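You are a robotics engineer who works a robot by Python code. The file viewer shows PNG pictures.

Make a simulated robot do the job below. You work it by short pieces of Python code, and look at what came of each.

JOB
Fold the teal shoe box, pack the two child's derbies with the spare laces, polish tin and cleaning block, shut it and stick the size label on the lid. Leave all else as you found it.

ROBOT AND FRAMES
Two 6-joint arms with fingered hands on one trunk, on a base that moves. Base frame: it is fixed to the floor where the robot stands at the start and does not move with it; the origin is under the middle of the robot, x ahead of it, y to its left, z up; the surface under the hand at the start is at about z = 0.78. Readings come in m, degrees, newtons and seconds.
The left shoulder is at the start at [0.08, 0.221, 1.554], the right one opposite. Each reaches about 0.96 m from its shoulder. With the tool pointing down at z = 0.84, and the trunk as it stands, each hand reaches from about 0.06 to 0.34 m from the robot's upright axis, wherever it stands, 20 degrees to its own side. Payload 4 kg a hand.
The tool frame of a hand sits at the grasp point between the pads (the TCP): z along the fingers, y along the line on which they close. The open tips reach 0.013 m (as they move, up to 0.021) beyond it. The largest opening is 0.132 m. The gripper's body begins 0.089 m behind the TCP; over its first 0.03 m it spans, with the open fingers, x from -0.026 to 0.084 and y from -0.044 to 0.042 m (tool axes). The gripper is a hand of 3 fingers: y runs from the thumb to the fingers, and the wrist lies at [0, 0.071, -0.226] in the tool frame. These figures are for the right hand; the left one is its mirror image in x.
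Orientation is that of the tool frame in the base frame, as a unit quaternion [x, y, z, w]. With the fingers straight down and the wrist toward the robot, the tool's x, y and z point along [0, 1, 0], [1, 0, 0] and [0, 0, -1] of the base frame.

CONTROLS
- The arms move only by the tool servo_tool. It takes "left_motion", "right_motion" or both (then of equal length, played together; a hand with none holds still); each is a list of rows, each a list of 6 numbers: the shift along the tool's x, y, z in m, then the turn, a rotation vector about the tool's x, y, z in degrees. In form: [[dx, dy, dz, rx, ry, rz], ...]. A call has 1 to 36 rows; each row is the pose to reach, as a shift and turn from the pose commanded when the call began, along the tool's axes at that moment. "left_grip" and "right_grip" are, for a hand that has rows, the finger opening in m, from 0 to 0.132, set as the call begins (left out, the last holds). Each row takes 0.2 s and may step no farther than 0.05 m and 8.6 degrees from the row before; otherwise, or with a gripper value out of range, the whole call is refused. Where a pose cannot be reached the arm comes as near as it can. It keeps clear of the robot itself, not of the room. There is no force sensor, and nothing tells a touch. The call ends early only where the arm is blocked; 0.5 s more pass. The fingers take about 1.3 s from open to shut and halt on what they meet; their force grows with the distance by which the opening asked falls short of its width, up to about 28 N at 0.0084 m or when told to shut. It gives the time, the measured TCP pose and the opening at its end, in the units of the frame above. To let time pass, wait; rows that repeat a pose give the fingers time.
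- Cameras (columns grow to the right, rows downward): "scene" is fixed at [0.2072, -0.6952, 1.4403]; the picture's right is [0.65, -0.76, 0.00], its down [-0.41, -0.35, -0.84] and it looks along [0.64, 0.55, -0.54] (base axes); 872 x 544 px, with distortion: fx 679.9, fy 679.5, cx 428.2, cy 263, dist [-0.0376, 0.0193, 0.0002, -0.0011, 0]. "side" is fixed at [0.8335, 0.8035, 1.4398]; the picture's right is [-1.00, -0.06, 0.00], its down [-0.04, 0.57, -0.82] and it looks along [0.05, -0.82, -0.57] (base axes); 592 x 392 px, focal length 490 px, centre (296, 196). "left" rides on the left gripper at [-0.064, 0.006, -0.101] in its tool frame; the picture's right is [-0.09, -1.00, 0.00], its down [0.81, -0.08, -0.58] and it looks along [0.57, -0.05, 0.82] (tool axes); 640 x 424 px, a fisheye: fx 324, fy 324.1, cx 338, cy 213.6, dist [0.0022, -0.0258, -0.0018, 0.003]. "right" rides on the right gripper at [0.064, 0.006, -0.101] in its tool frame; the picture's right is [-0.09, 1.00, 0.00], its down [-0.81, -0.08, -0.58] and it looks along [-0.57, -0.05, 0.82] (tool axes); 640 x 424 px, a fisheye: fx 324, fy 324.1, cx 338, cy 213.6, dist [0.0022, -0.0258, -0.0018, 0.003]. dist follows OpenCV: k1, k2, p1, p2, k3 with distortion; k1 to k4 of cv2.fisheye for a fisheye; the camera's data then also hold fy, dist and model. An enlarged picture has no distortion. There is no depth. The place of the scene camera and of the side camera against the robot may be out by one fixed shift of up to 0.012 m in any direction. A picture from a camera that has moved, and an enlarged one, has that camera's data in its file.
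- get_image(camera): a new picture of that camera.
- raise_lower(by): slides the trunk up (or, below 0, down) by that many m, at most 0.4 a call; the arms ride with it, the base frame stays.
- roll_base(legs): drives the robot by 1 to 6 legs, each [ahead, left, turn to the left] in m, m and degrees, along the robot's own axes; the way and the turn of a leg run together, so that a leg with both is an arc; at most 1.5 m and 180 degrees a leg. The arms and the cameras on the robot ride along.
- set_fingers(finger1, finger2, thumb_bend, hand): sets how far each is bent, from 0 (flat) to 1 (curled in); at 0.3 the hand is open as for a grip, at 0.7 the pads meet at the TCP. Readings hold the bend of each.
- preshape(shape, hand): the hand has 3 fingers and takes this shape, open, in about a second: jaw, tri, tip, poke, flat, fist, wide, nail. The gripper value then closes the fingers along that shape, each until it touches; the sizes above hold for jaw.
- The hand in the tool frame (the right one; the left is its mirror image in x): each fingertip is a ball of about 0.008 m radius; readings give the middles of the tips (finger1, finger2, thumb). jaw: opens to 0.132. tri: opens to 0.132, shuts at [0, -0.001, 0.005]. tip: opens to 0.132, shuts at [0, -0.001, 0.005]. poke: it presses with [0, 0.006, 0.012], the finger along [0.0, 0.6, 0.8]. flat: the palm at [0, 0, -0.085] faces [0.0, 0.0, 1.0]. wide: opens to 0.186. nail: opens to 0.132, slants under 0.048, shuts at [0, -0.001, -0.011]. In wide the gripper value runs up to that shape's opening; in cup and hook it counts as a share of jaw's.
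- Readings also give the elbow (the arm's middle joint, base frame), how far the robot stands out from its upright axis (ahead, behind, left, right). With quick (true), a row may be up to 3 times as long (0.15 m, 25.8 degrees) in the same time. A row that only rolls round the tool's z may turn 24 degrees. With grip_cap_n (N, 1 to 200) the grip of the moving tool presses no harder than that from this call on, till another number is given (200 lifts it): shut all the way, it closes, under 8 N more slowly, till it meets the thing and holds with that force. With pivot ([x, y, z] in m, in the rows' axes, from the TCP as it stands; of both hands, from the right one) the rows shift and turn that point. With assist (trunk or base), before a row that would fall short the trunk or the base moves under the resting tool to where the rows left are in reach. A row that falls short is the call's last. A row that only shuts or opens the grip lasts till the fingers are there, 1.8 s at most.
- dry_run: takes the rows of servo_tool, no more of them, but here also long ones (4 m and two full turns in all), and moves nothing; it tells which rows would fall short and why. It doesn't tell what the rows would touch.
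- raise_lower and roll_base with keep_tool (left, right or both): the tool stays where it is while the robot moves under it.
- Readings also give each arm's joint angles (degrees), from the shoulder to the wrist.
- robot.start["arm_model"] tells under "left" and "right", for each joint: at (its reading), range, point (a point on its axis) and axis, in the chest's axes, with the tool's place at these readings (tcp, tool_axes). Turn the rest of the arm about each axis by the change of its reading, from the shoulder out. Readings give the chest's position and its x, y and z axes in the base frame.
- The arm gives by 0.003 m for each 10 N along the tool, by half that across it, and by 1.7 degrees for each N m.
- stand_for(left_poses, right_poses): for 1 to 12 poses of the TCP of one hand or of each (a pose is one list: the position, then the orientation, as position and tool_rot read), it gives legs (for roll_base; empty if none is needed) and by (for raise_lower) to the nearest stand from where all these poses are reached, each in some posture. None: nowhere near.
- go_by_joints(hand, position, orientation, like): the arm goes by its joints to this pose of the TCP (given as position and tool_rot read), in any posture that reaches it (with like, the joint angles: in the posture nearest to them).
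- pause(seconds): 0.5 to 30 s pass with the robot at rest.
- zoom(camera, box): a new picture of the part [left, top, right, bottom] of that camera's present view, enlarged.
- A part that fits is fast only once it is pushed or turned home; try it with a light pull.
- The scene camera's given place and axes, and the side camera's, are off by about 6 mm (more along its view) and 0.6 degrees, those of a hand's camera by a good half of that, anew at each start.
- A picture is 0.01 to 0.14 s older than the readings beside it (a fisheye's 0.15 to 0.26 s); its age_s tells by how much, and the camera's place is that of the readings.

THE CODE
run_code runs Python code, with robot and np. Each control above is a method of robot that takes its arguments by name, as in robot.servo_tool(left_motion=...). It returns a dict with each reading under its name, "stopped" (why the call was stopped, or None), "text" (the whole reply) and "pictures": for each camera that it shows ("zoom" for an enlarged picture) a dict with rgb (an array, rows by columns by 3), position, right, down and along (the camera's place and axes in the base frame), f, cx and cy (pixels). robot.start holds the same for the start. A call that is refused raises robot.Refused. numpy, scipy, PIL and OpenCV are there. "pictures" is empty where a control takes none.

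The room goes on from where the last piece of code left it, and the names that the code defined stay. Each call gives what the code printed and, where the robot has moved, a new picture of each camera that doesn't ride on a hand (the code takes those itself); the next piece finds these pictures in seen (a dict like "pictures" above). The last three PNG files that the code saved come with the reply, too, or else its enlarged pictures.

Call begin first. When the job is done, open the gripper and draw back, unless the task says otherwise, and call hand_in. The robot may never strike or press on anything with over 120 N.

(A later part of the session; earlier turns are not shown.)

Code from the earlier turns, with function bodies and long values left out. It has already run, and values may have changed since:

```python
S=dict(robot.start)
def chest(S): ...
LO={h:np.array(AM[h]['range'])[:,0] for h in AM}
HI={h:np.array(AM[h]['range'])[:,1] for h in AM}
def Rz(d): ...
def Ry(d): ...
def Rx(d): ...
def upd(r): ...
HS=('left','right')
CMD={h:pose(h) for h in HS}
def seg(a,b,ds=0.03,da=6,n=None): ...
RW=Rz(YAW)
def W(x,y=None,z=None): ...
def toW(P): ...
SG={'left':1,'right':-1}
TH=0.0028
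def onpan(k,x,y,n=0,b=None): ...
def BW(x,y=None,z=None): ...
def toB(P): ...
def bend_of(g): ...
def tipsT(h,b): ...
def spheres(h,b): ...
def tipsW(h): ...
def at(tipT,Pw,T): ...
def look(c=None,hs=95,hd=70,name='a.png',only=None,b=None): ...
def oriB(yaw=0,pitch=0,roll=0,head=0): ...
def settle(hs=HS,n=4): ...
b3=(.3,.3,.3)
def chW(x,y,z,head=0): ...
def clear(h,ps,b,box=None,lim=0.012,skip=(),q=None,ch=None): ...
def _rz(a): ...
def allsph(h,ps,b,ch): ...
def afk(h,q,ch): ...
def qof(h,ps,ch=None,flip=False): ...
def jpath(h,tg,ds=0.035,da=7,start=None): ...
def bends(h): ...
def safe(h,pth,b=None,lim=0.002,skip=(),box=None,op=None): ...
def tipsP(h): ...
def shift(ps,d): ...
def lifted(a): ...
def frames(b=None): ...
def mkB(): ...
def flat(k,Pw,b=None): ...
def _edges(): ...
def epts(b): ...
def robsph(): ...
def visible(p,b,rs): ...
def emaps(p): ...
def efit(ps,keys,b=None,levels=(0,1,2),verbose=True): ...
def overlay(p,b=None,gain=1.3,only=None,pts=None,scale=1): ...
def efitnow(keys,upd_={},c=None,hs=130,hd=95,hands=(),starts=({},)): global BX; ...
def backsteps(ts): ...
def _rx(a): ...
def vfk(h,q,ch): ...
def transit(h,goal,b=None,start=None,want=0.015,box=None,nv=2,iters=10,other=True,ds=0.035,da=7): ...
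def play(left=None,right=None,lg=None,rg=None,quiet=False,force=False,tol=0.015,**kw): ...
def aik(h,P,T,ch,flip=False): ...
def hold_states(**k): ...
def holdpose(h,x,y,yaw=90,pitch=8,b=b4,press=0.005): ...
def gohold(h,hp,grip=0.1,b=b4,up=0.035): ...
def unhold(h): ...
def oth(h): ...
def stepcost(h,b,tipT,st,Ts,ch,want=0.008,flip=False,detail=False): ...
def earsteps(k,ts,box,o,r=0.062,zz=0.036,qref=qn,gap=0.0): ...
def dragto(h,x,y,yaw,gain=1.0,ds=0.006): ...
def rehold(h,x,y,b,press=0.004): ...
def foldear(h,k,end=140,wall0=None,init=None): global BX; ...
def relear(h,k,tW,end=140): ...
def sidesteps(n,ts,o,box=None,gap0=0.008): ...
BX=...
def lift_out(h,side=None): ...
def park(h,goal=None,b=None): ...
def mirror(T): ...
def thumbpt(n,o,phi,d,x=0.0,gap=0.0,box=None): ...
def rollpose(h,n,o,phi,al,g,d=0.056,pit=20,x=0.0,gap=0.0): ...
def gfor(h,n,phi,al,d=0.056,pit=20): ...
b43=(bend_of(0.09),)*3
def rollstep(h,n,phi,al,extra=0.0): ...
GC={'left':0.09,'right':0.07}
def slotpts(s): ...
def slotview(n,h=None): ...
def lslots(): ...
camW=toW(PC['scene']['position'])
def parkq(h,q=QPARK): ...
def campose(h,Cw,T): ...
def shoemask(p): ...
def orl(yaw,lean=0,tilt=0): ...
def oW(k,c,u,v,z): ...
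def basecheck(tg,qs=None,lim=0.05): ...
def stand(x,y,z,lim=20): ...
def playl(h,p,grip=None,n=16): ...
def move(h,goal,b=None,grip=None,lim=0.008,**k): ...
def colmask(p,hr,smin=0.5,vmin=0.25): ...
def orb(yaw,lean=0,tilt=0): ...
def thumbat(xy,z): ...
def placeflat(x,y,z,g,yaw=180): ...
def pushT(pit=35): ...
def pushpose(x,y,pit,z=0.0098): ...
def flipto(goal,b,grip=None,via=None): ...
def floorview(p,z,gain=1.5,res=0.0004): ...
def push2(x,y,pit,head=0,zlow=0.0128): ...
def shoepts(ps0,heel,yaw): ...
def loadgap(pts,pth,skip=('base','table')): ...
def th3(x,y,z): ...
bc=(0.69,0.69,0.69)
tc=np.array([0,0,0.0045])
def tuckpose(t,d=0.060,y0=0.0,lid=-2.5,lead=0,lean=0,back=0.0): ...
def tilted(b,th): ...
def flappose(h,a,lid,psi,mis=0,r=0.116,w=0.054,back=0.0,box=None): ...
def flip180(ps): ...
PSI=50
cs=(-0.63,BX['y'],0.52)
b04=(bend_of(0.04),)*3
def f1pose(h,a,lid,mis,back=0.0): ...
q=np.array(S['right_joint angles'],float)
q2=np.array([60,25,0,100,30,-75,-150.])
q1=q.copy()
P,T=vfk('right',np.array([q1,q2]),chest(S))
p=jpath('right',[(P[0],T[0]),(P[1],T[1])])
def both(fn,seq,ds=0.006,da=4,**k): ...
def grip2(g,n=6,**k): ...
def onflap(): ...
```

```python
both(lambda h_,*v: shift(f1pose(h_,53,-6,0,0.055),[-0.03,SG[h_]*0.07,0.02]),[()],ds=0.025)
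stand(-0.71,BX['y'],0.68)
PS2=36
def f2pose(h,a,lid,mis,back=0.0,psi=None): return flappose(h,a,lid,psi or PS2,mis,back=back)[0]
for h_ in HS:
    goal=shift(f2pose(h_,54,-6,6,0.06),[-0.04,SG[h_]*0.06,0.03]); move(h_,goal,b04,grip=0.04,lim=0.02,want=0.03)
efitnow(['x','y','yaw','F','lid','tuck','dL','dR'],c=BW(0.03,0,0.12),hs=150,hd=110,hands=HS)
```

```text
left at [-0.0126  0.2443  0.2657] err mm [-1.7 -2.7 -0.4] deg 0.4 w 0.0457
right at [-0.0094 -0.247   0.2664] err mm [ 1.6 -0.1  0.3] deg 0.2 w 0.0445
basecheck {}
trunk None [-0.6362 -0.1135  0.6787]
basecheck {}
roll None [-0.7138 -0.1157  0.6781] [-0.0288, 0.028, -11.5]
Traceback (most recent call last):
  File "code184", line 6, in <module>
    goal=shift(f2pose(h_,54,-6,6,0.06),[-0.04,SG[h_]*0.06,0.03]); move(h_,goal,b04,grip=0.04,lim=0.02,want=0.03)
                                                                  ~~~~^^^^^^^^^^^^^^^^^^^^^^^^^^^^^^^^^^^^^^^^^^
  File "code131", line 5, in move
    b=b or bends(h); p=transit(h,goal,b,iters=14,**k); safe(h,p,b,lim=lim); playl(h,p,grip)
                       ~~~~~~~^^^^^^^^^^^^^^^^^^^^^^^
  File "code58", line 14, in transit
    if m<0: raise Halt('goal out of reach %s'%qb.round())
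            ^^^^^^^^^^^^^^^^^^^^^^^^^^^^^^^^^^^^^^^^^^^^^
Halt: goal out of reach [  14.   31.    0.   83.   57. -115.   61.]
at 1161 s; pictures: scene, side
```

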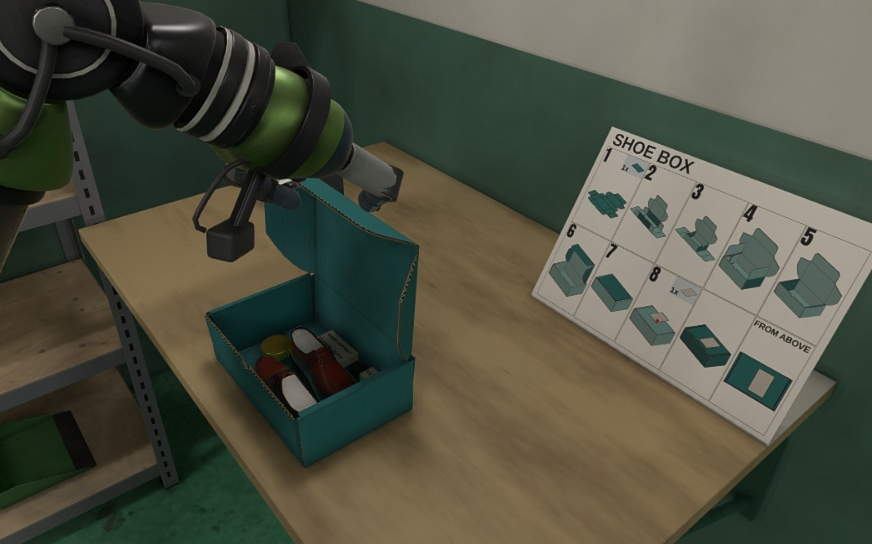

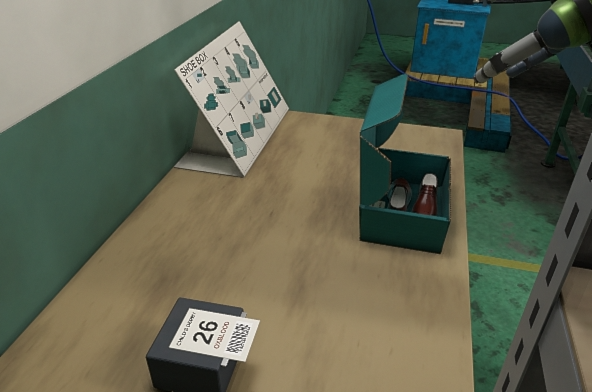

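```python
for h_ in HS:
    goal=(BW(-0.05,SG[h_]*0.25,0.26),oriB(SG[h_]*85,42,-SG[h_]*8)); print(qof(h_,goal)); move(h_,goal,b04,grip=0.04,lim=0.02,want=0.03)
efitnow(['x','y','yaw','F','lid','tuck','dL','dR'],c=BW(0.03,0,0.12),hs=150,hd=110,hands=HS)
```

```text
(array([ 16.8595,  10.3056,   0.    , 103.5678,  55.4957, -89.0211,  67.3353]), np.float64(25.978858096128235))
sweep left n 32 mg 18 {}
left at [-0.0509  0.2492  0.2596] err mm [-0.9 -0.8 -0.4] deg 0.3 w 0.0391
(array([ 15.8657,  10.4407,   0.    , 103.1316,  55.2333, -88.4239,  67.4495]), np.float64(26.5760506365515))
sweep right n 32 mg 19 {}
right at [-0.0512 -0.2504  0.2621] err mm [-1.2 -0.4  2.1] deg 0.1 w 0.0386
efit {'x': -0.0278, 'y': -0.1131, 'yaw': 0.1, 'F': 86.5, 'lid': -6.4, 'tuck': 65.5, 'dL': 55.2, 'dR': 52.0} score 826
at 1176 s; pictures: scene, side, a.png, b.png, c.png
```

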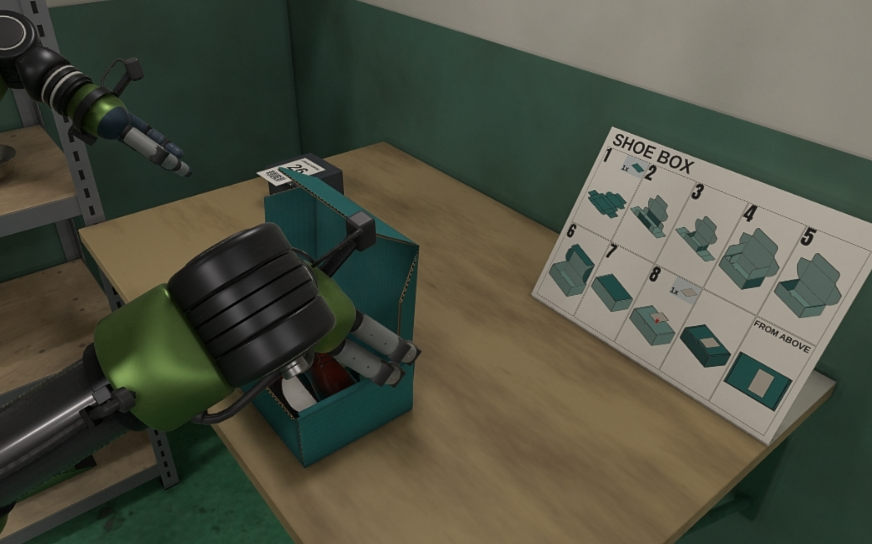

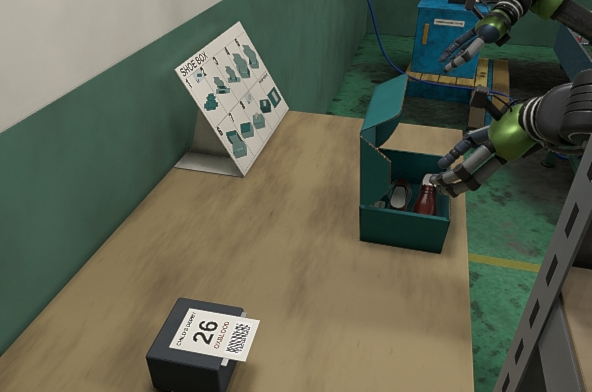

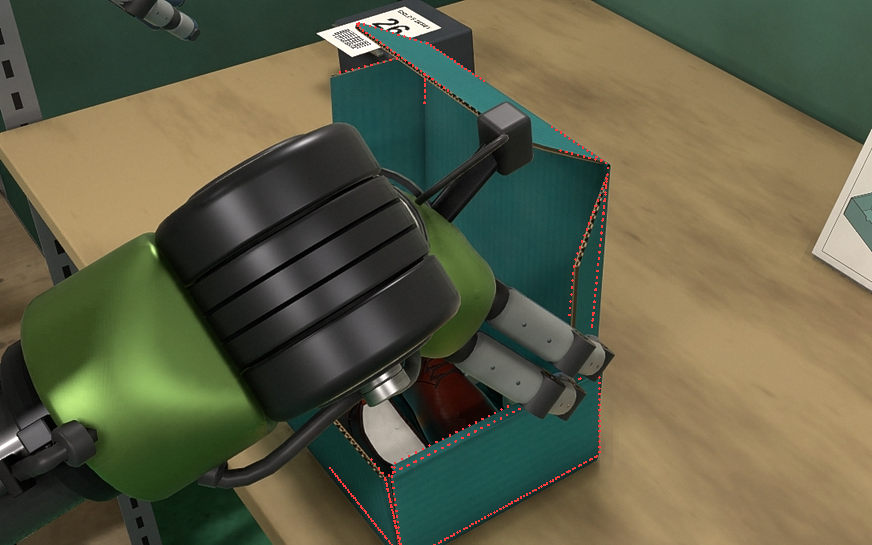

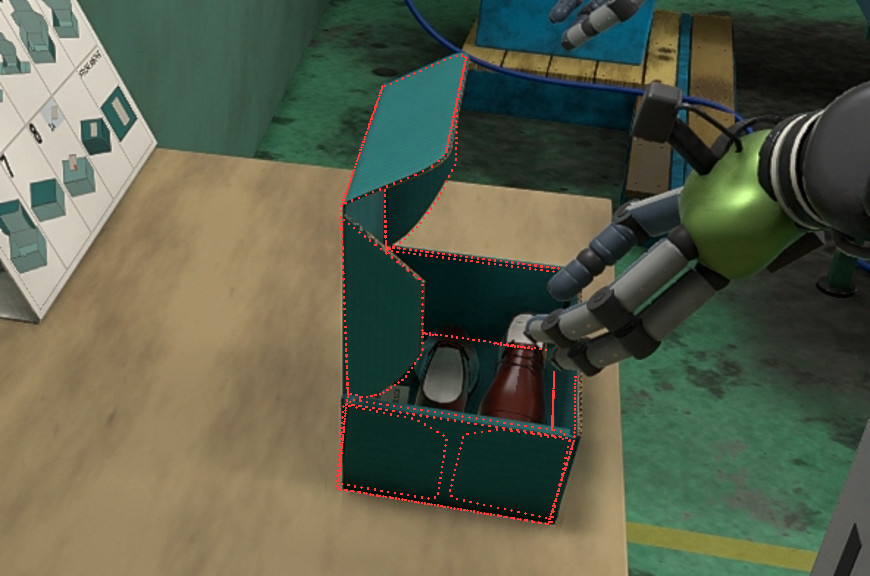

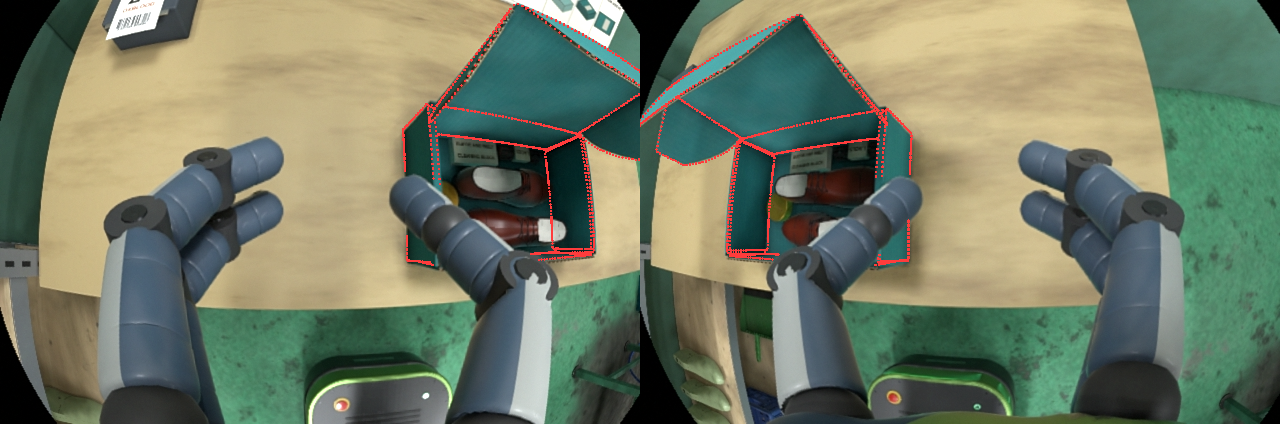

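```python
import inspect
print(tc,bc,b3,b04,PS2)
look(BW(0.03,0,0.12),150,110)
p=robot.get_image(camera='scene')['pictures']['scene']
from PIL import Image
Image.fromarray(p['rgb']).save('c.png')
```

```text
[0.     0.     0.0045] (0.69, 0.69, 0.69) (0.3, 0.3, 0.3) (0.5787878787878787, 0.5787878787878787, 0.5787878787878787) 36
at 1176 s; pictures: a.png, b.png, c.png
```

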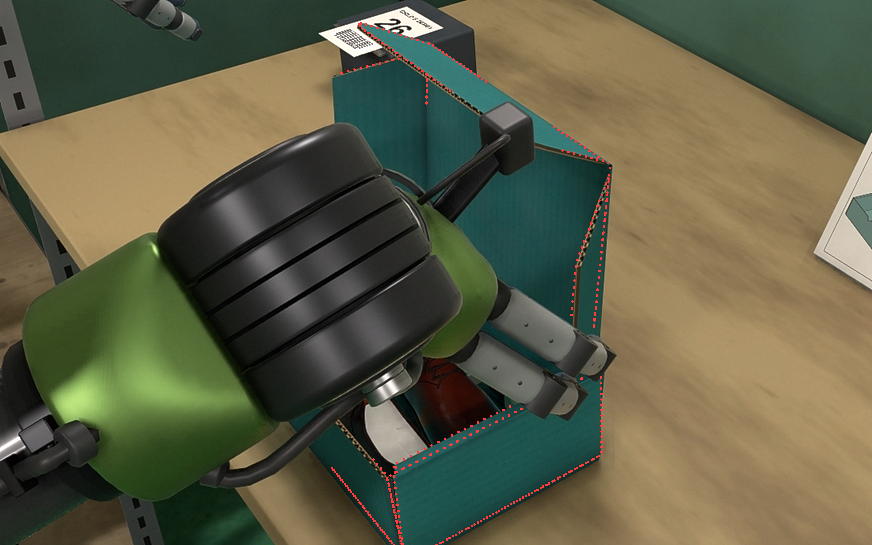

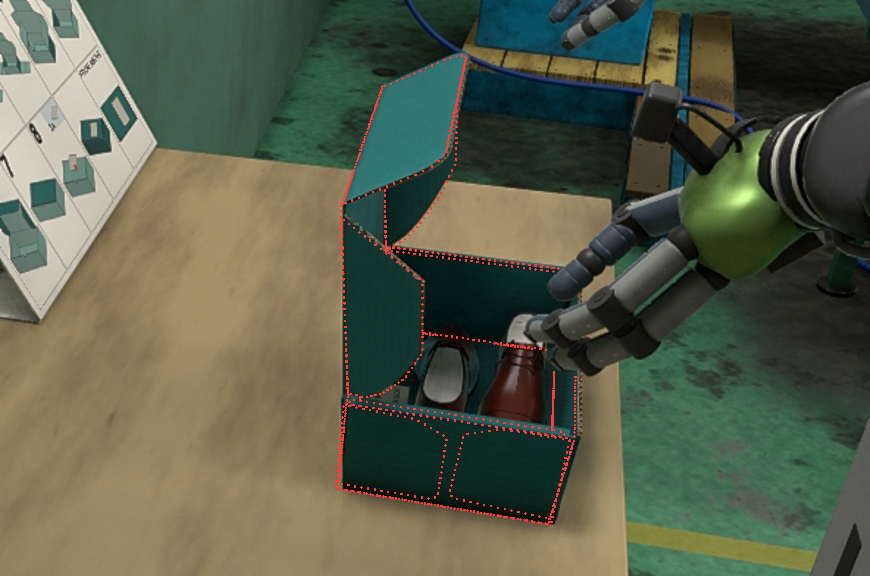

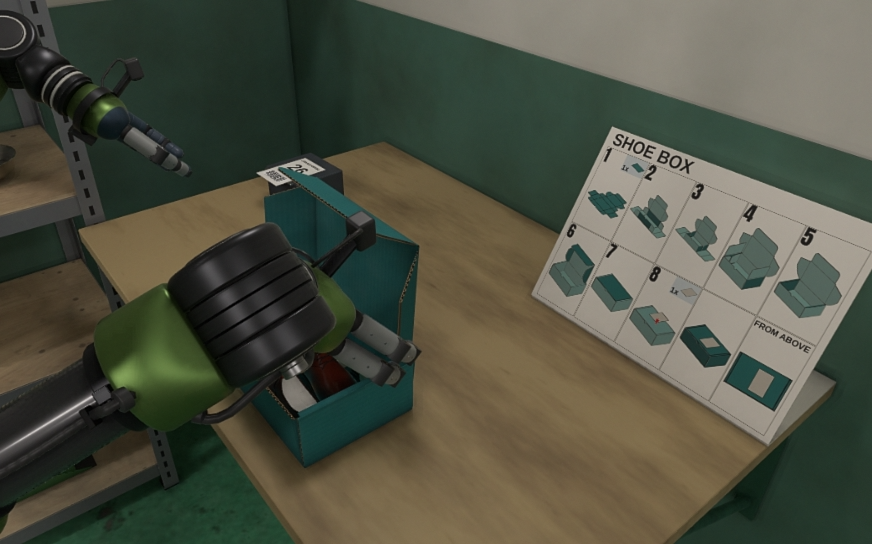

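```python
z=robot.zoom(camera='scene',box=[530,235,700,355])['pictures']['zoom']; Image.fromarray(z['rgb']).save('a.png')
z=robot.zoom(camera='scene',box=[660,300,820,420])['pictures']['zoom']; Image.fromarray(z['rgb']).save('b.png')
```

```text
at 1176 s; pictures: a.png, b.png
```

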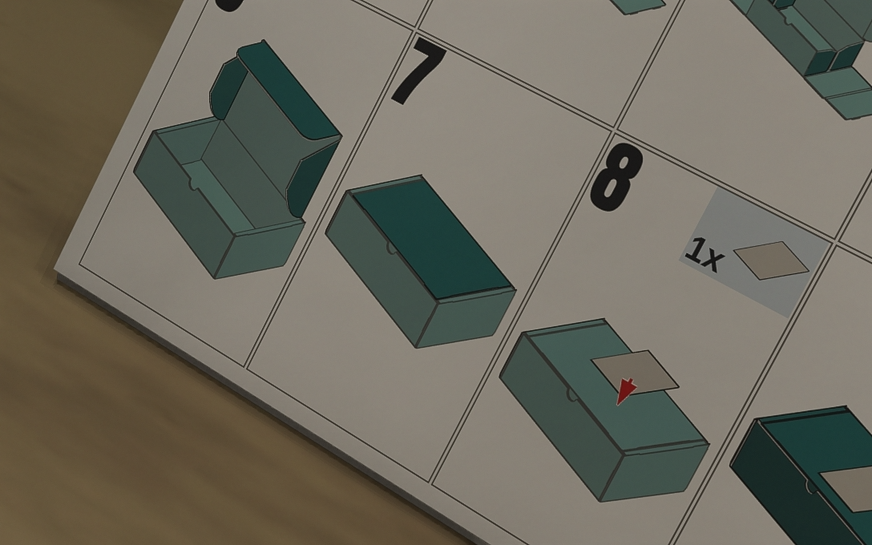

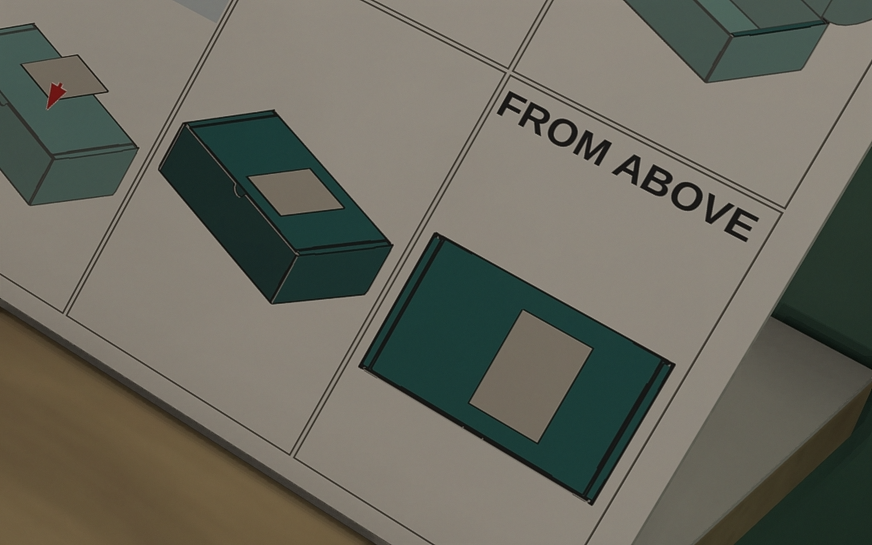

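```python
import cv2
src=np.float32([[436,233],[675,364],[593,504],[359,366]]); dst=np.float32([[83.5,129.4],[83.5,-129.4],[-83.5,-129.4],[-83.5,129.4]])
Hm=cv2.getPerspectiveTransform(src,dst)
lab=cv2.perspectiveTransform(np.float32([[[523,310],[593,348],[538,443],[469,403]]]),Hm)[0]; print(lab.round(1),lab.mean(0))
print(cv2.perspectiveTransform(np.float32([[[465,425],[482,437]]]),Hm))
for h in HS:
    a0=BX['dL'] if h=='left' else BX['dR']
    g=f2pose(h,a0,-6.4,6,back=0.045)
    print(h,toB(g[0]),qof(h,g)[0].round(),qof(h,g)[1],clear(h,g,b04,lim=0.03))
    for v in [(a0,-6.4,6,0.02),(a0,-6.4,6,0),(75,-2,3,0),(93,0,-3,0),(93,15,-3,0),(93,30,-3,0),(93,42,-3,0),(93,52,-3,0),(89,52,0,0.03),(89,52,0,0.06),(89,52,0,0.1)]:
        g=f2pose(h,*v); b=dict(BX,lid=v[1],dL=v[0],dR=v[0]); q,m=qof(h,g)
        print('  ',v,toB(g[0]),q.round(),round(m),clear(h,g,bc if v[3]==0 else b04,b,lim=0.012,q=q))
```

```text
[[ 56.3  17.8]
 [ 57.  -57.3]
 [-57.7 -57.7]
 [-57.9  17.7]] [ -0.5941 -19.8956]
[[[-80.2825  10.3794]
  [-82.0966  -9.3864]]]
left [0.03   0.1619 0.2473] [   7.   35.    0.   69.   53. -103.   57.] 11.914913495193176 {'dL': (26, 'f2.3tip')}
   (55.17, -6.4, 6, 0.02) [0.0406 0.1548 0.2257] [   6.   36.    0.   63.   52. -100.   54.] 15 {}
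   (55.17, -6.4, 6, 0) [0.049  0.1491 0.2085] [  6.  38.   0.  58.  52. -97.  51.] 18 {'dL': (-1, 'f2.3tip')}
   (75, -2, 3, 0) [0.0315 0.1315 0.2059] [  1.  25.   0.  77.  47. -83.  66.] 32 {'dL': (-1, 'f2.3tip')}
   (93, 0, -3, 0) [0.0254 0.1142 0.204 ] [ -3.  20.  -0.  84.  40. -71.  78.] 44 {'dL': (-1, 'f1.3tip')}
   (93, 15, -3, 0) [-0.0036  0.1142  0.1853] [ -4.   8.  -0.  90.  46. -56.  63.] 38 {'dL': (-1, 'f1.3tip')}
   (93, 30, -3, 0) [-0.0268  0.1142  0.1597] [ -5.   0.  -0.  87.  65. -40.  34.] 23 {'dL': (-1, 'f1.3tip')}
   (93, 42, -3, 0) [-0.0401  0.1142  0.1355] [ -5.  -1.  -0.  77.  95. -35.  -4.] 22 {'dL': (-1, 'f1.3tip')}
   (93, 52, -3, 0) [-0.0471  0.1142  0.1135] [ -5.   2.  -0.  62. 121. -41. -38.] 24 {'eFL': (12, 'f2.3'), 'oL': (8, 'f2.3'), 'sL': (7, 'f2.3'), 'iL': (8, 'f2.3tip'), 'dL': (-1, 'f1.3tip')}
   (89, 52, 0, 0.03) [-0.0771  0.1183  0.1145] [ -4.  -3.  -0.  68. 118. -42. -36.] 22 {}
   (89, 52, 0, 0.06) [-0.1071  0.1186  0.1155] [ -5.  -8.  -0.  73. 118. -41. -36.] 22 {}
   (89, 52, 0, 0.1) [-0.1471  0.119   0.1169] [ -6. -14.  -0.  78. 119. -41. -37.] 22 {}
right [ 0.0326 -0.1657  0.247 ] [   7.   37.    0.   65.   53. -104.   54.] 10.53664589561538 {'dR': (26, 'f2.3tip')}
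   (51.95, -6.4, 6, 0.02) [ 0.0428 -0.1579  0.2255] [   6.   38.    0.   59.   52. -101.   50.] 14 {}
   (51.95, -6.4, 6, 0) [ 0.0508 -0.1517  0.2083] [  5.  40.   0.  53.  52. -98.  47.] 17 {'dR': (-1, 'f2.3tip')}
   (75, -2, 3, 0) [ 0.0315 -0.1315  0.2059] [  0.  25.   0.  77.  47. -82.  67.] 33 {'dR': (-1, 'f2.3tip')}
   (93, 0, -3, 0) [ 0.0254 -0.1142  0.204 ] [ -5.  21.  -0.  83.  40. -70.  79.] 45 {'dR': (-1, 'f1.3tip')}
   (93, 15, -3, 0) [-0.0036 -0.1142  0.1853] [ -5.   9.  -0.  90.  46. -55.  64.] 37 {'dR': (-1, 'f1.3tip')}
   (93, 30, -3, 0) [-0.0268 -0.1142  0.1597] [ -6.   1.  -0.  86.  64. -39.  35.] 22 {'dR': (-1, 'f1.3tip')}
   (93, 42, -3, 0) [-0.0401 -0.1142  0.1355] [ -7.  -1.  -0.  76.  95. -34.  -4.] 21 {'dR': (-1, 'f1.3tip')}
   (93, 52, -3, 0) [-0.0471 -0.1142  0.1135] [ -7.   2.  -0.  61. 122. -41. -39.] 24 {'eFR': (12, 'f2.3'), 'oR': (8, 'f2.3'), 'sR': (7, 'f2.3'), 'iR': (8, 'f2.3tip'), 'dR': (-1, 'f1.3tip')}
   (89, 52, 0, 0.03) [-0.0771 -0.1183  0.1145] [ -6.  -3.  -0.  67. 119. -41. -37.] 21 {}
   (89, 52, 0, 0.06) [-0.1071 -0.1186  0.1155] [ -7.  -7.  -0.  72. 119. -40. -37.] 22 {}
   (89, 52, 0, 0.1) [-0.1471 -0.119   0.1169] [ -8. -13.  -0.  78. 121. -39. -38.] 21 {}
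at 1176 s; pictures: none, as the robot has not moved
```

```python
def ltpose(h,lid,t,rl=0.115,d=0.042,y0=0.0,fing='lid',side=0,g1=0.0,g2=0.0,spin=0):
    "one pad on lid top, the other on the tuck's outer face; returns pose, opening, box"
    b=dict(BX,lid=lid,tuck=t,dL=89,dR=89)
    A=W(onpan('lid',0.165+rl,y0,-(TH/2+0.0083+g1),b)); Bp=W(onpan('tuck',0.325+d,y0,-(TH/2+0.0083+g2),b))
    F,Tm=(A,Bp) if fing=='lid' else (Bp,A)
    D=np.linalg.norm(F-Tm); gs=np.linspace(0,0.132,133); ds=[np.linalg.norm(tipsT(h,[bend_of(g)]*3)[:2].mean(0)-tipsT(h,[bend_of(g)]*3)[2]) for g in gs]
    g=float(np.interp(D,ds,gs)); tt=tipsT(h,[bend_of(g)]*3); v=tt[:2].mean(0)-tt[2]
    y=(F-Tm)/D; ey=RW@Rz(BX['yaw'])@np.array([0,1.,0]); z=np.cross(y,ey); z*=-np.sign(z[2]); T=np.c_[np.cross(y,z),y,z]@Ry(side)@Rx(-np.degrees(np.arctan2(v[2],v[1])))
    return at(tt[2],Tm,T),g,b
for h in HS:
  for fing in('lid','tuck'):
    for side in(-30,-15,0,15,30):
        o=[]
        for lid,t in[(52,66),(58,100),(63,104),(72,104)]:
            ps,g,b=ltpose(h,lid,t,fing=fing,side=side); q,m=qof(h,ps); o.append((round(m),round(g*1000)))
        print(h,fing,side,o,q.round(),(RW.T@ps[1][:,2]).round(2))
```

```text
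left lid -30 [(-19, 67), (5, 54), (9, 52), (18, 52)] [-11.  22.  -0.  69.  25. -97.  -5.] [ 0.47 -0.5  -0.73]
left lid -15 [(-20, 67), (3, 54), (8, 52), (17, 52)] [-17.  22.  -0.  72.  14. -98.  10.] [ 0.52 -0.26 -0.81]
left lid 0 [(-26, 67), (2, 54), (6, 52), (15, 52)] [ -23.   25.   -0.   68.    3. -100.   24.] [ 0.54  0.   -0.84]
left lid 15 [(-37, 67), (4, 54), (6, 52), (13, 52)] [ -29.   31.   -0.   57.   -6. -102.   37.] [ 0.52  0.26 -0.81]
left lid 30 [(-51, 67), (-20, 54), (-12, 52), (11, 52)] [-33.  43.  -0.  33. -13. -98.  51.] [ 0.47  0.5  -0.73]
left tuck -30 [(19, 67), (36, 54), (35, 52), (31, 52)] [ -40.   24.   -0.   53.  -81.  -62. -109.] [ 0.45  0.5  -0.74]
left tuck -15 [(16, 67), (33, 54), (36, 52), (23, 52)] [ -36.   15.   -0.   71.  -71.  -49. -113.] [ 0.5   0.26 -0.83]
left tuck 0 [(15, 67), (27, 54), (26, 52), (14, 52)] [ -29.    9.   -0.   80.  -57.  -34. -118.] [ 0.52  0.   -0.86]
left tuck 15 [(15, 67), (18, 54), (22, 52), (16, 52)] [ -22.    5.   -0.   83.  -31.  -19. -134.] [ 0.5  -0.26 -0.83]
left tuck 30 [(12, 67), (2, 54), (-4, 52), (12, 52)] [-14.   5.  -0.  81.  44. -13. 160.] [ 0.45 -0.5  -0.74]
right lid -30 [(-54, 67), (-23, 54), (-14, 52), (6, 52)] [-34.  46.  -0.  28. -13. -96.  52.] [ 0.47 -0.5  -0.73]
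right lid -15 [(-39, 67), (6, 54), (7, 52), (14, 52)] [ -30.   33.   -0.   56.   -6. -101.   38.] [ 0.52 -0.26 -0.81]
right lid 0 [(-28, 67), (3, 54), (7, 52), (15, 52)] [ -25.   26.   -0.   67.    3. -100.   25.] [ 0.54  0.   -0.84]
right lid 15 [(-22, 67), (4, 54), (8, 52), (17, 52)] [-18.  23.  -0.  71.  14. -98.  11.] [ 0.52  0.26 -0.81]
right lid 30 [(-20, 67), (5, 54), (10, 52), (19, 52)] [-12.  23.  -0.  68.  25. -96.  -4.] [ 0.47  0.5  -0.73]
right tuck -30 [(13, 67), (3, 54), (-3, 52), (9, 52)] [-16.   5.  -0.  80.  42. -12. 163.] [ 0.45  0.5  -0.74]
right tuck -15 [(15, 67), (19, 54), (23, 52), (16, 52)] [ -23.    6.   -0.   82.  -33.  -19. -132.] [ 0.5   0.26 -0.83]
right tuck 0 [(16, 67), (28, 54), (27, 52), (14, 52)] [ -31.   10.   -0.   79.  -58.  -35. -117.] [ 0.52  0.   -0.86]
right tuck 15 [(17, 67), (33, 54), (38, 52), (25, 52)] [ -37.   16.   -0.   69.  -71.  -49. -112.] [ 0.5  -0.26 -0.83]
right tuck 30 [(21, 67), (34, 54), (33, 52), (29, 52)] [ -41.   26.   -0.   51.  -82.  -62. -108.] [ 0.45 -0.5  -0.74]
at 1176 s; pictures: none, as the robot has not moved
```

```python
print(LO['left'],HI['left'])
def mins(ch):
    r={}
    h='left'
    r['appr']=min(qof(h,f2pose(h,*v),ch)[1] for v in[(55,-6.4,6,0.045),(55,-6.4,6,0)])
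    r['low']=min(qof(h,f2pose(h,*v),ch)[1] for v in[(93,0,-3,0),(93,15,-3,0),(93,30,-3,0),(93,42,-3,0),(93,52,-3,0)])
    r['wd']=min(qof(h,f2pose(h,*v),ch)[1] for v in[(89,52,0,0.05),(89,52,0,0.11)])
    r['lt']=max(min(qof(h,ltpose(h,lid,t,rl=0.125,d=0.035,fing='lid',side=s)[0],ch)[1] for lid,t in[(52,80),(58,100),(63,104),(72,104)]) for s in(-25,-10,0,10))
    return {k:round(v) for k,v in r.items()}
for x in(-0.714,-0.66,-0.60,-0.55,-0.5):
    for z in(0.62,0.678,0.74,0.80):
        print(x,z,mins(chW(x,-0.116,z)))
```

```text
[-107.  -66.    0.    2. -164. -115. -172.] [107. 124.   0. 147. 164. 115. 172.]
-0.714 0.62 {'appr': 7, 'low': 21, 'wd': 22, 'lt': -9}
-0.714 0.678 {'appr': 12, 'low': 21, 'wd': 21, 'lt': -1}
-0.714 0.74 {'appr': 18, 'low': 13, 'wd': 23, 'lt': -17}
-0.714 0.8 {'appr': -12, 'low': -29, 'wd': -18, 'lt': -33}
-0.66 0.62 {'appr': 3, 'low': 21, 'wd': 20, 'lt': -18}
-0.66 0.678 {'appr': 8, 'low': 21, 'wd': 21, 'lt': -11}
-0.66 0.74 {'appr': 13, 'low': 21, 'wd': 22, 'lt': 2}
-0.66 0.8 {'appr': 20, 'low': -18, 'wd': 2, 'lt': -11}
-0.6 0.62 {'appr': 0, 'low': 21, 'wd': 19, 'lt': -22}
-0.6 0.678 {'appr': 4, 'low': 20, 'wd': 20, 'lt': -15}
-0.6 0.74 {'appr': 10, 'low': 21, 'wd': 21, 'lt': -7}
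-0.6 0.8 {'appr': 16, 'low': 3, 'wd': 18, 'lt': 3}
-0.55 0.62 {'appr': -3, 'low': 20, 'wd': 21, 'lt': -24}
-0.55 0.678 {'appr': 2, 'low': 20, 'wd': 17, 'lt': -17}
-0.55 0.74 {'appr': 8, 'low': 22, 'wd': 11, 'lt': -9}
-0.55 0.8 {'appr': 14, 'low': 16, 'wd': 7, 'lt': 0}
-0.5 0.62 {'appr': -5, 'low': 16, 'wd': 17, 'lt': -25}
-0.5 0.678 {'appr': 0, 'low': 20, 'wd': 12, 'lt': -18}
-0.5 0.74 {'appr': 6, 'low': 20, 'wd': 8, 'lt': -10}
-0.5 0.8 {'appr': 12, 'low': 14, 'wd': 5, 'lt': -2}
at 1176 s; pictures: none, as the robot has not moved
```

```python
h='right'
for lid,t in[(52,66),(54,80),(58,100),(63,104),(72,104)]:
    o=[]
    for rl in(0.08,0.10,0.12,0.135):
        for d in(0.03,0.04,0.05):
            for s in(0,15,30,45):
                for g2 in ((0,0.01) if t==66 else (0,)):
                    ps,g,b=ltpose(h,lid,t,rl=rl,d=d,side=s,g2=g2); q,m=qof(h,ps); o.append((round(m),rl,d,s,g2,round(g*1000),q.round().astype(int).tolist()))
    o.sort(reverse=True); print(lid,t); [print('   ',v) for v in o[:5]]
for fing in ['tuck']:
  for lid,t in[(52,66),(54,80),(58,100),(63,104),(68,104),(72,104)]:
    ps,g,b=ltpose(h,lid,t,rl=0.12,d=0.04,side=15,fing=fing); q,m=qof(h,ps); print(lid,t,round(m),round(g*1000),q.round(),toB(ps[0]),clear(h,ps,[bend_of(g)]*3,b,lim=0.012,q=q))
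```

```text
52 66
    (1, 0.135, 0.05, 45, 0.01, 62, [-6, 51, 0, 23, 42, -114, -8])
    (1, 0.135, 0.04, 45, 0, 48, [-6, 48, 0, 28, 41, -114, -8])
    (0, 0.135, 0.05, 45, 0, 58, [-6, 42, 0, 39, 42, -115, -6])
    (-1, 0.135, 0.04, 0, 0, 48, [-20, 55, 0, 27, 13, -116, 22])
    (-3, 0.135, 0.05, 30, 0, 58, [-10, 41, 0, 47, 33, -118, 6])
54 80
    (4, 0.135, 0.05, 45, 0, 55, [-6, 34, 0, 54, 39, -111, -10])
    (4, 0.12, 0.05, 45, 0, 65, [-6, 43, 0, 36, 40, -111, -10])
    (3, 0.135, 0.04, 45, 0, 46, [-6, 37, 0, 48, 40, -112, -9])
    (2, 0.135, 0.05, 30, 0, 55, [-11, 32, 0, 62, 30, -113, 4])
    (2, 0.135, 0.03, 45, 0, 37, [-6, 43, 0, 38, 41, -113, -8])
58 100
    (16, 0.135, 0.05, 45, 0, 49, [-7, 23, 0, 68, 35, -99, -18])
    (16, 0.135, 0.05, 30, 0, 49, [-12, 21, 0, 76, 24, -99, -3])
    (14, 0.135, 0.05, 15, 0, 49, [-19, 21, 0, 79, 13, -101, 12])
    (12, 0.135, 0.05, 0, 0, 49, [-25, 24, 0, 75, 2, -103, 25])
    (12, 0.135, 0.04, 45, 0, 40, [-7, 26, 0, 64, 36, -103, -16])
63 104
    (24, 0.135, 0.05, 45, 0, 47, [-7, 19, 0, 71, 34, -91, -23])
    (24, 0.135, 0.05, 30, 0, 47, [-13, 16, 0, 80, 22, -91, -6])
    (23, 0.135, 0.05, 15, 0, 47, [-20, 16, 0, 82, 10, -92, 11])
    (20, 0.135, 0.05, 0, 0, 47, [-27, 19, 0, 79, -2, -95, 26])
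    (19, 0.135, 0.04, 45, 0, 39, [-7, 22, 0, 68, 35, -96, -20])
72 104
    (35, 0.135, 0.05, 45, 0, 47, [-8, 14, 0, 72, 33, -80, -30])
    (34, 0.135, 0.05, 30, 0, 47, [-14, 11, 0, 81, 21, -78, -10])
    (30, 0.135, 0.04, 30, 0, 39, [-14, 13, 0, 79, 22, -85, -8])
    (29, 0.135, 0.04, 45, 0, 39, [-7, 17, 0, 70, 33, -86, -26])
    (29, 0.135, 0.04, 15, 0, 39, [-21, 13, 0, 82, 9, -86, 10])
52 66 18 61 [ -29.   35.   -0.   61.  -28.  -72. -154.] [-0.0453  0.0012  0.1737] {'lid': (0, 'th.3tip'), 'tuck': (-3, 'f2.3tip')}
54 80 22 57 [ -31.   29.   -0.   68.  -34.  -67. -150.] [-0.0469  0.0012  0.1645] {'lid': (0, 'th.3tip'), 'tuck': (-2, 'f2.3tip')}
58 100 35 49 [ -33.   22.   -0.   73.  -48.  -57. -137.] [-0.0479  0.0012  0.15  ] {'lid': (0, 'th.3tip'), 'tuck': (-2, 'f2.3tip')}
63 104 34 47 [ -35.   18.   -0.   73.  -57.  -53. -127.] [-0.052   0.0012  0.1376] {'lid': (0, 'th.3tip'), 'tuck': (-2, 'f2.3tip')}
68 104 26 47 [ -36.   16.   -0.   72.  -66.  -50. -118.] [-0.0561  0.0012  0.1258] {'lid': (0, 'th.3tip'), 'tuck': (-2, 'f2.3tip')}
72 104 21 47 [ -37.   15.   -0.   70.  -74.  -49. -110.] [-0.0587  0.0012  0.116 ] {'F': (2, 'f2.3tip'), 'lid': (0, 'th.3tip'), 'tuck': (-2, 'f2.3tip')}
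at 1176 s; pictures: none, as the robot has not moved
```

```python
ch=chest(S); res=[]
pr=[ltpose('right',lid,t,rl=0.12,d=0.04,side=15,fing='tuck') for lid,t in[(52,66),(63,104),(72,104)]]
def armgap(hl,pl,bl,pr_,br):
    A=allsph(hl,pl,bl,ch); o=allsph('right' if hl=='left' else 'left',pr_,br,ch)
    return round(1000*float((np.linalg.norm(A[:,None,:3]-o[None,:,:3],axis=2)-A[:,3][:,None]-o[:,3][None]).min()))
def stoppose(yaw,lean,tilt,g,y0,z=0.05,gap=0.001,h='left'):
    b=[bend_of(g)]*3; T=orb(yaw,lean,tilt); sp,nm=spheres(h,b); P=BW(0.1,y0,z); C=toB(P+sp[:,:3]@T.T); C=np.array(C)
    m=C[:,2]<0.09; dx=(C[m,0]-sp[m,3]).min()-0.0834-gap
    return (BW(0.1-dx,y0,z),T)
for g in(0.13,0.08):
  for yaw in(90,):
    for lean in(10,0,-10,-20):
        for tilt in(-30,-15,0,15,30):
            ps=stoppose(yaw,lean,tilt,g,0.0); q,m=qof('left',ps)
            print(g,yaw,lean,tilt,round(m),q.round(),clear('left',ps,[bend_of(g)]*3,pr[0][2],lim=0.015,q=q),[armgap('left',ps,[bend_of(g)]*3,p[0],[bend_of(p[1])]*3) for p in pr])
```

```text
0.13 90 10 -30 -97 [-19.  57.  -0.  12.  13. -76. 107.] {'table': (2, 'th.3tip'), 'base': (5, 'th.3tip'), 'B': (1, 'th.3tip'), 'lid': (3, 'f2.3tip')} [-83, -11, 41]
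0.13 90 10 -15 -89 [-15.  57.  -0.  12.  28. -74.  99.] {'B': (1, 'f2.3tip'), 'lid': (4, 'f2.2')} [-79, -8, 48]
0.13 90 10 0 -86 [-11.  56.  -0.  12.  43. -74.  90.] {'B': (1, 'f2.3tip'), 'lid': (7, 'f2.2')} [-47, 2, 53]
0.13 90 10 15 -87 [ -7.  55.  -0.  12.  58. -77.  83.] {'B': (1, 'f2.3tip'), 'lid': (10, 'f2.1')} [-11, 15, 58]
0.13 90 10 30 -94 [ -3.  52.  -0.  12.  72. -82.  76.] {'table': (-1, 'f1.3tip'), 'base': (6, 'f2.3tip'), 'B': (1, 'f2.3tip'), 'lid': (13, 'f2.1')} [25, 31, 63]
0.13 90 0 -30 -81 [-20.  57.  -0.  12.  10. -66. 107.] {'table': (1, 'th.3tip'), 'B': (1, 'f2.3'), 'lid': (2, 'f2.3')} [-90, -26, 30]
0.13 90 0 -15 -72 [-16.  56.  -0.  12.  27. -64.  95.] {'B': (1, 'f2.2'), 'lid': (2, 'f2.2')} [-81, -20, 35]
0.13 90 0 0 -68 [-11.  55.  -0.  12.  44. -66.  83.] {'B': (1, 'f2.2'), 'lid': (2, 'f2.2')} [-48, -9, 41]
0.13 90 0 15 -71 [ -7.  53.  -0.  12.  59. -71.  73.] {'B': (1, 'f2.1'), 'lid': (2, 'f2.1')} [-4, 5, 46]
0.13 90 0 30 -79 [ -3.  51.  -0.  12.  73. -78.  66.] {'table': (1, 'f1.3tip'), 'base': (5, 'f2.3tip'), 'B': (1, 'f2.1'), 'lid': (2, 'f2.1')} [34, 20, 51]
0.13 90 -10 -30 -68 [-21.  55.  -0.  12.   7. -55. 107.] {'table': (2, 'th.3tip'), 'B': (1, 'f2.3'), 'lid': (2, 'f2.3')} [-74, -36, 19]
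0.13 90 -10 -15 -58 [-17.  55.  -0.  12.  27. -53.  91.] {'B': (1, 'f2.2'), 'lid': (2, 'f2.2')} [-87, -26, 26]
0.13 90 -10 0 -55 [-12.  54.  -0.  12.  46. -57.  76.] {'B': (1, 'f2.2'), 'lid': (2, 'f2.2')} [-40, -12, 33]
0.13 90 -10 15 -59 [ -7.  52.  -0.  12.  62. -65.  63.] {'B': (1, 'f2.1'), 'lid': (2, 'f2.1')} [0, 1, 39]
0.13 90 -10 30 -71 [ -3.  50.  -0.  12.  75. -75.  55.] {'table': (-1, 'f2.3tip'), 'B': (1, 'f2.1'), 'lid': (2, 'f2.1')} [42, 16, 45]
0.13 90 -20 -30 -59 [-22.  54.  -0.  12.   3. -44. 109.] {'table': (3, 'th.3tip'), 'B': (2, 'f2.2'), 'lid': (-1, 'clip')} [-69, -41, 9]
0.13 90 -20 -15 -48 [-17.  53.  -0.  12.  27. -42.  87.] {'B': (2, 'f2.2'), 'lid': (2, 'f2.2')} [-81, -35, 19]
0.13 90 -20 0 -45 [-12.  52.  -0.  12.  50. -48.  66.] {'B': (2, 'f2.1'), 'lid': (2, 'f2.1')} [-42, -21, 27]
0.13 90 -20 15 -51 [ -7.  51.  -0.  12.  66. -59.  52.] {'B': (2, 'f2.1'), 'lid': (1, 'clip')} [3, 0, 33]
0.13 90 -20 30 -66 [ -3.  49.  -0.  12.  78. -72.  44.] {'table': (-1, 'f2.3tip'), 'B': (2, 'f2.1'), 'lid': (-6, 'clip')} [47, 14, 39]
0.08 90 10 -30 -97 [-19.  57.  -0.  12.  13. -76. 107.] {'table': (14, 'th.3tip'), 'B': (1, 'f2.3tip'), 'lid': (4, 'f2.3')} [-84, -10, 41]
0.08 90 10 -15 -89 [-15.  57.  -0.  12.  28. -74.  99.] {'B': (1, 'f2.3tip'), 'lid': (5, 'f2.2')} [-80, -7, 48]
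0.08 90 10 0 -86 [-11.  56.  -0.  12.  43. -74.  90.] {'B': (1, 'f2.3tip'), 'lid': (7, 'f2.2')} [-47, 2, 53]
0.08 90 10 15 -87 [ -7.  54.  -0.  12.  58. -77.  83.] {'B': (1, 'f2.3tip'), 'lid': (9, 'f2.1')} [-11, 15, 57]
0.08 90 10 30 -93 [ -3.  52.  -0.  12.  72. -82.  76.] {'table': (12, 'f1.3tip'), 'B': (1, 'f2.3tip'), 'lid': (11, 'f2.1')} [26, 30, 62]
0.08 90 0 -30 -82 [-20.  57.  -0.  12.  10. -66. 107.] {'table': (14, 'th.3tip'), 'B': (1, 'f2.3'), 'lid': (2, 'f2.3')} [-90, -26, 30]
0.08 90 0 -15 -72 [-16.  56.  -0.  12.  27. -64.  95.] {'B': (1, 'f2.2'), 'lid': (2, 'f2.2')} [-81, -20, 35]
0.08 90 0 0 -68 [-11.  55.  -0.  12.  44. -66.  83.] {'B': (1, 'f2.2'), 'lid': (2, 'f2.2')} [-48, -9, 41]
0.08 90 0 15 -71 [ -7.  53.  -0.  12.  59. -71.  73.] {'B': (1, 'f2.1'), 'lid': (2, 'f2.1')} [-4, 5, 46]
0.08 90 0 30 -79 [ -3.  51.  -0.  12.  73. -78.  66.] {'table': (13, 'f1.3tip'), 'base': (14, 'f2.3tip'), 'B': (1, 'f2.1'), 'lid': (2, 'f2.1')} [34, 20, 51]
0.08 90 -10 -30 -69 [-21.  55.  -0.  12.   7. -55. 107.] {'table': (14, 'th.3tip'), 'B': (1, 'f2.2'), 'lid': (2, 'f2.2')} [-75, -36, 19]
0.08 90 -10 -15 -58 [-17.  55.  -0.  12.  27. -53.  91.] {'B': (2, 'f2.2'), 'lid': (2, 'f2.2')} [-87, -26, 26]
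0.08 90 -10 0 -55 [-12.  54.  -0.  12.  46. -57.  76.] {'B': (1, 'f2.2'), 'lid': (2, 'f2.2')} [-40, -12, 33]
0.08 90 -10 15 -59 [ -7.  52.  -0.  12.  62. -65.  63.] {'B': (1, 'f2.1'), 'lid': (2, 'f2.1')} [0, 1, 39]
0.08 90 -10 30 -71 [ -3.  50.  -0.  12.  75. -75.  55.] {'table': (12, 'f2.3tip'), 'B': (1, 'f2.1'), 'lid': (2, 'f2.1')} [42, 16, 45]
0.08 90 -20 -30 -59 [-22.  54.  -0.  12.   3. -44. 109.] {'B': (2, 'f2.2'), 'lid': (-1, 'clip')} [-69, -41, 9]
0.08 90 -20 -15 -47 [-17.  53.  -0.  12.  27. -42.  87.] {'B': (1, 'f2.2'), 'lid': (2, 'f2.2')} [-82, -35, 19]
0.08 90 -20 0 -45 [-12.  52.  -0.  12.  50. -48.  66.] {'B': (2, 'f2.1'), 'lid': (2, 'f2.1')} [-42, -21, 27]
0.08 90 -20 15 -51 [ -7.  51.  -0.  12.  66. -59.  52.] {'B': (2, 'f2.1'), 'lid': (1, 'clip')} [3, 0, 33]
0.08 90 -20 30 -66 [ -3.  49.  -0.  12.  78. -72.  44.] {'table': (11, 'f2.3tip'), 'B': (2, 'f2.1'), 'lid': (-6, 'clip')} [47, 14, 39]
at 1176 s; pictures: none, as the robot has not moved
```

```python
def mins(ch):
    r={}
    h='left'
    for psi in(36,25,15):
        r['ap%d'%psi]=min(qof(h,f2pose(h,*v,psi=psi),ch)[1] for v in[(53,-6.4,6,0.04),(53,-6.4,6,0)])
    r['low']=min(qof(h,f2pose(h,*v),ch)[1] for v in[(93,0,-3,0),(93,15,-3,0),(93,30,-3,0),(93,42,-3,0),(93,52,-3,0)])
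    r['wd']=min(qof(h,f2pose(h,*v),ch)[1] for v in[(89,52,0,0.05),(89,52,0,0.11)])
    r['lt']=min(qof('right',ltpose('right',lid,t,rl=0.12,d=0.04,fing='tuck',side=15)[0],ch)[1] for lid,t in[(52,66),(58,100),(63,104),(72,104)])
    r['stop']=max(qof('left',stoppose(90,le,ti,0.06,0.02,z=0.06),ch)[1] for le,ti in[(-15,20),(-15,30),(-10,40)])
    return {k:round(v) for k,v in r.items()}
for x in(-0.66,-0.63,-0.60,-0.57):
    for z in(0.62,0.65,0.678,0.71):
        print(x,z,mins(chW(x,-0.116,z)))
```

```text
-0.66 0.62 {'ap36': 2, 'ap25': -3, 'ap15': -6, 'low': 21, 'wd': 20, 'lt': -1, 'stop': -15}
-0.66 0.65 {'ap36': 5, 'ap25': 0, 'ap15': -4, 'low': 21, 'wd': 21, 'lt': -1, 'stop': -23}
-0.66 0.678 {'ap36': 7, 'ap25': 2, 'ap15': -1, 'low': 21, 'wd': 21, 'lt': 0, 'stop': -31}
-0.66 0.71 {'ap36': 10, 'ap25': 5, 'ap15': 3, 'low': 21, 'wd': 22, 'lt': 1, 'stop': -40}
-0.63 0.62 {'ap36': 0, 'ap25': -5, 'ap15': -9, 'low': 21, 'wd': 22, 'lt': -2, 'stop': 14}
-0.63 0.65 {'ap36': 3, 'ap25': -3, 'ap15': -6, 'low': 22, 'wd': 21, 'lt': -3, 'stop': -11}
-0.63 0.678 {'ap36': 5, 'ap25': 0, 'ap15': -4, 'low': 22, 'wd': 21, 'lt': -3, 'stop': -19}
-0.63 0.71 {'ap36': 8, 'ap25': 3, 'ap15': -1, 'low': 22, 'wd': 20, 'lt': -4, 'stop': -28}
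-0.6 0.62 {'ap36': -1, 'ap25': -7, 'ap15': -11, 'low': 21, 'wd': 19, 'lt': -7, 'stop': 29}
-0.6 0.65 {'ap36': 1, 'ap25': -5, 'ap15': -9, 'low': 21, 'wd': 20, 'lt': -7, 'stop': 19}
-0.6 0.678 {'ap36': 3, 'ap25': -2, 'ap15': -6, 'low': 20, 'wd': 20, 'lt': -7, 'stop': 5}
-0.6 0.71 {'ap36': 6, 'ap25': 1, 'ap15': -3, 'low': 21, 'wd': 21, 'lt': -7, 'stop': -17}
-0.57 0.62 {'ap36': -3, 'ap25': -9, 'ap15': -13, 'low': 21, 'wd': 18, 'lt': -9, 'stop': 39}
-0.57 0.65 {'ap36': 0, 'ap25': -6, 'ap15': -11, 'low': 22, 'wd': 18, 'lt': -8, 'stop': 32}
-0.57 0.678 {'ap36': 2, 'ap25': -4, 'ap15': -8, 'low': 21, 'wd': 18, 'lt': -8, 'stop': 23}
-0.57 0.71 {'ap36': 5, 'ap25': -1, 'ap15': -5, 'low': 21, 'wd': 17, 'lt': -9, 'stop': 8}
at 1176 s; pictures: none, as the robot has not moved
```

```python
def mins(ch):
    r={}
    h='left'
    for psi in(36,44):
        r['ap%d'%psi]=min(qof(h,f2pose(h,*v,psi=psi),ch)[1] for v in[(53,-6.4,6,0.035),(53,-6.4,6,0)])
        r['low%d'%psi]=min(qof(h,f2pose(h,*v,psi=psi),ch)[1] for v in[(93,0,-3,0),(93,15,-3,0),(93,30,-3,0),(93,42,-3,0),(93,52,-3,0),(89,52,0,0.05),(89,52,0,0.11)])
    for s in(15,30,45):
        r['lt%d'%s]=min(qof('right',ltpose('right',lid,t,rl=0.12,d=0.04,fing='tuck',side=s)[0],ch)[1] for lid,t in[(52,66),(58,100),(63,104),(72,104)])
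    r['stop']=max(qof('left',stoppose(90,le,ti,0.06,0.02,z=0.06),ch)[1] for le,ti in[(-15,20),(-15,30),(-10,40)])
    return {k:round(v) for k,v in r.items()}
for x,z in[(-0.63,0.62),(-0.615,0.64),(-0.60,0.65),(-0.585,0.678),(-0.56,0.70)]:
    print(x,z,mins(chW(x,-0.116,z)))
ch2=chW(-0.60,-0.116,0.65)
for s in(15,30,45):
  for lid,t in[(52,66),(58,100),(63,104),(68,104),(72,104)]:
    ps,g,b=ltpose('right',lid,t,rl=0.12,d=0.04,side=s,fing='tuck'); q,m=qof('right',ps,ch2); print(s,lid,t,round(m),round(g*1000),q.round(),toB(ps[0]),clear('right',ps,[bend_of(g)]*3,b,lim=0.012,q=q,ch=ch2))
```

```text
-0.63 0.62 {'ap36': 1, 'low36': 21, 'ap44': 5, 'low44': 21, 'lt15': -2, 'lt30': -2, 'lt45': 11, 'stop': 14}
-0.615 0.64 {'ap36': 2, 'low36': 21, 'ap44': 6, 'low44': 21, 'lt15': -4, 'lt30': -7, 'lt45': 13, 'stop': 15}
-0.6 0.65 {'ap36': 2, 'low36': 20, 'ap44': 6, 'low44': 20, 'lt15': -7, 'lt30': -10, 'lt45': 11, 'stop': 19}
-0.585 0.678 {'ap36': 3, 'low36': 18, 'ap44': 8, 'low44': 18, 'lt15': -8, 'lt30': -12, 'lt45': 9, 'stop': 16}
-0.56 0.7 {'ap36': 4, 'low36': 18, 'ap44': 8, 'low44': 13, 'lt15': -8, 'lt30': -15, 'lt45': 3, 'stop': 19}
15 52 66 16 61 [ -35.   19.   -0.   92.  -29.  -88. -156.] [-0.0453  0.0012  0.1737] {'lid': (0, 'th.3tip'), 'tuck': (-3, 'f2.3tip')}
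15 58 100 -1 49 [ -42.    7.   -0.   98.  -48.  -70. -140.] [-0.0479  0.0012  0.15  ] {'lid': (0, 'th.3tip'), 'tuck': (-2, 'f2.3tip')}
15 63 104 -3 47 [ -44.    4.   -0.   97.  -57.  -66. -131.] [-0.052   0.0012  0.1376] {'lid': (0, 'th.3tip'), 'tuck': (-2, 'f2.3tip')}
15 68 104 -4 47 [ -46.    2.   -0.   95.  -64.  -63. -123.] [-0.0561  0.0012  0.1258] {'lid': (0, 'th.3tip'), 'tuck': (-2, 'f2.3tip')}
15 72 104 -7 47 [ -47.    0.   -0.   93.  -70.  -62. -116.] [-0.0587  0.0012  0.116 ] {'F': (2, 'f2.3tip'), 'lid': (0, 'th.3tip'), 'tuck': (-2, 'f2.3tip')}
30 52 66 14 61 [ -40.   24.   -0.   81.  -42.  -90. -158.] [-0.0454  0.0023  0.1732] {'lid': (0, 'th.3tip'), 'tuck': (-5, 'f2.3tip')}
30 58 100 6 49 [ -46.   14.   -0.   86.  -60.  -78. -139.] [-0.0478  0.0023  0.1496] {'lid': (0, 'th.3tip'), 'tuck': (-4, 'f2.3tip')}
30 63 104 -3 47 [ -48.   11.   -0.   85.  -68.  -76. -131.] [-0.0518  0.0023  0.1372] {'lid': (0, 'th.3tip'), 'tuck': (-4, 'f2.3tip')}
30 68 104 -8 47 [ -50.    9.   -0.   82.  -73.  -75. -123.] [-0.0559  0.0023  0.1254] {'F': (11, 'f2.3tip'), 'lid': (0, 'th.3tip'), 'tuck': (-4, 'f2.3tip')}
30 72 104 -10 47 [ -51.    9.   -0.   80.  -78.  -74. -117.] [-0.0584  0.0023  0.1157] {'F': (-1, 'f2.3'), 'lid': (0, 'th.3tip'), 'tuck': (-4, 'f2.3tip')}
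45 52 66 14 61 [ -44.   28.   -0.   68.  -53.  -92. -158.] [-0.0454  0.0032  0.1725] {'lid': (0, 'th.3tip'), 'tuck': (-7, 'f2.3tip')}
45 58 100 23 49 [ -49.   21.   -0.   70.  -71.  -85. -138.] [-0.0475  0.0032  0.1489] {'lid': (0, 'th.3tip'), 'tuck': (-5, 'f2.3tip')}
45 63 104 16 47 [ -51.   19.   -0.   67.  -77.  -84. -129.] [-0.0515  0.0032  0.1366] {'lid': (0, 'th.3tip'), 'tuck': (-5, 'f2.3tip')}
45 68 104 12 47 [ -52.   19.   -0.   64.  -81.  -85. -122.] [-0.0555  0.0032  0.1248] {'F': (9, 'f2.3'), 'lid': (0, 'th.3tip'), 'tuck': (-5, 'f2.3tip')}
45 72 104 11 47 [ -53.   18.   -0.   61.  -85.  -85. -116.] [-0.058   0.0032  0.1151] {'F': (-3, 'f2.3'), 'lid': (0, 'th.3tip'), 'tuck': (-5, 'f2.3tip')}
at 1176 s; pictures: none, as the robot has not moved
```

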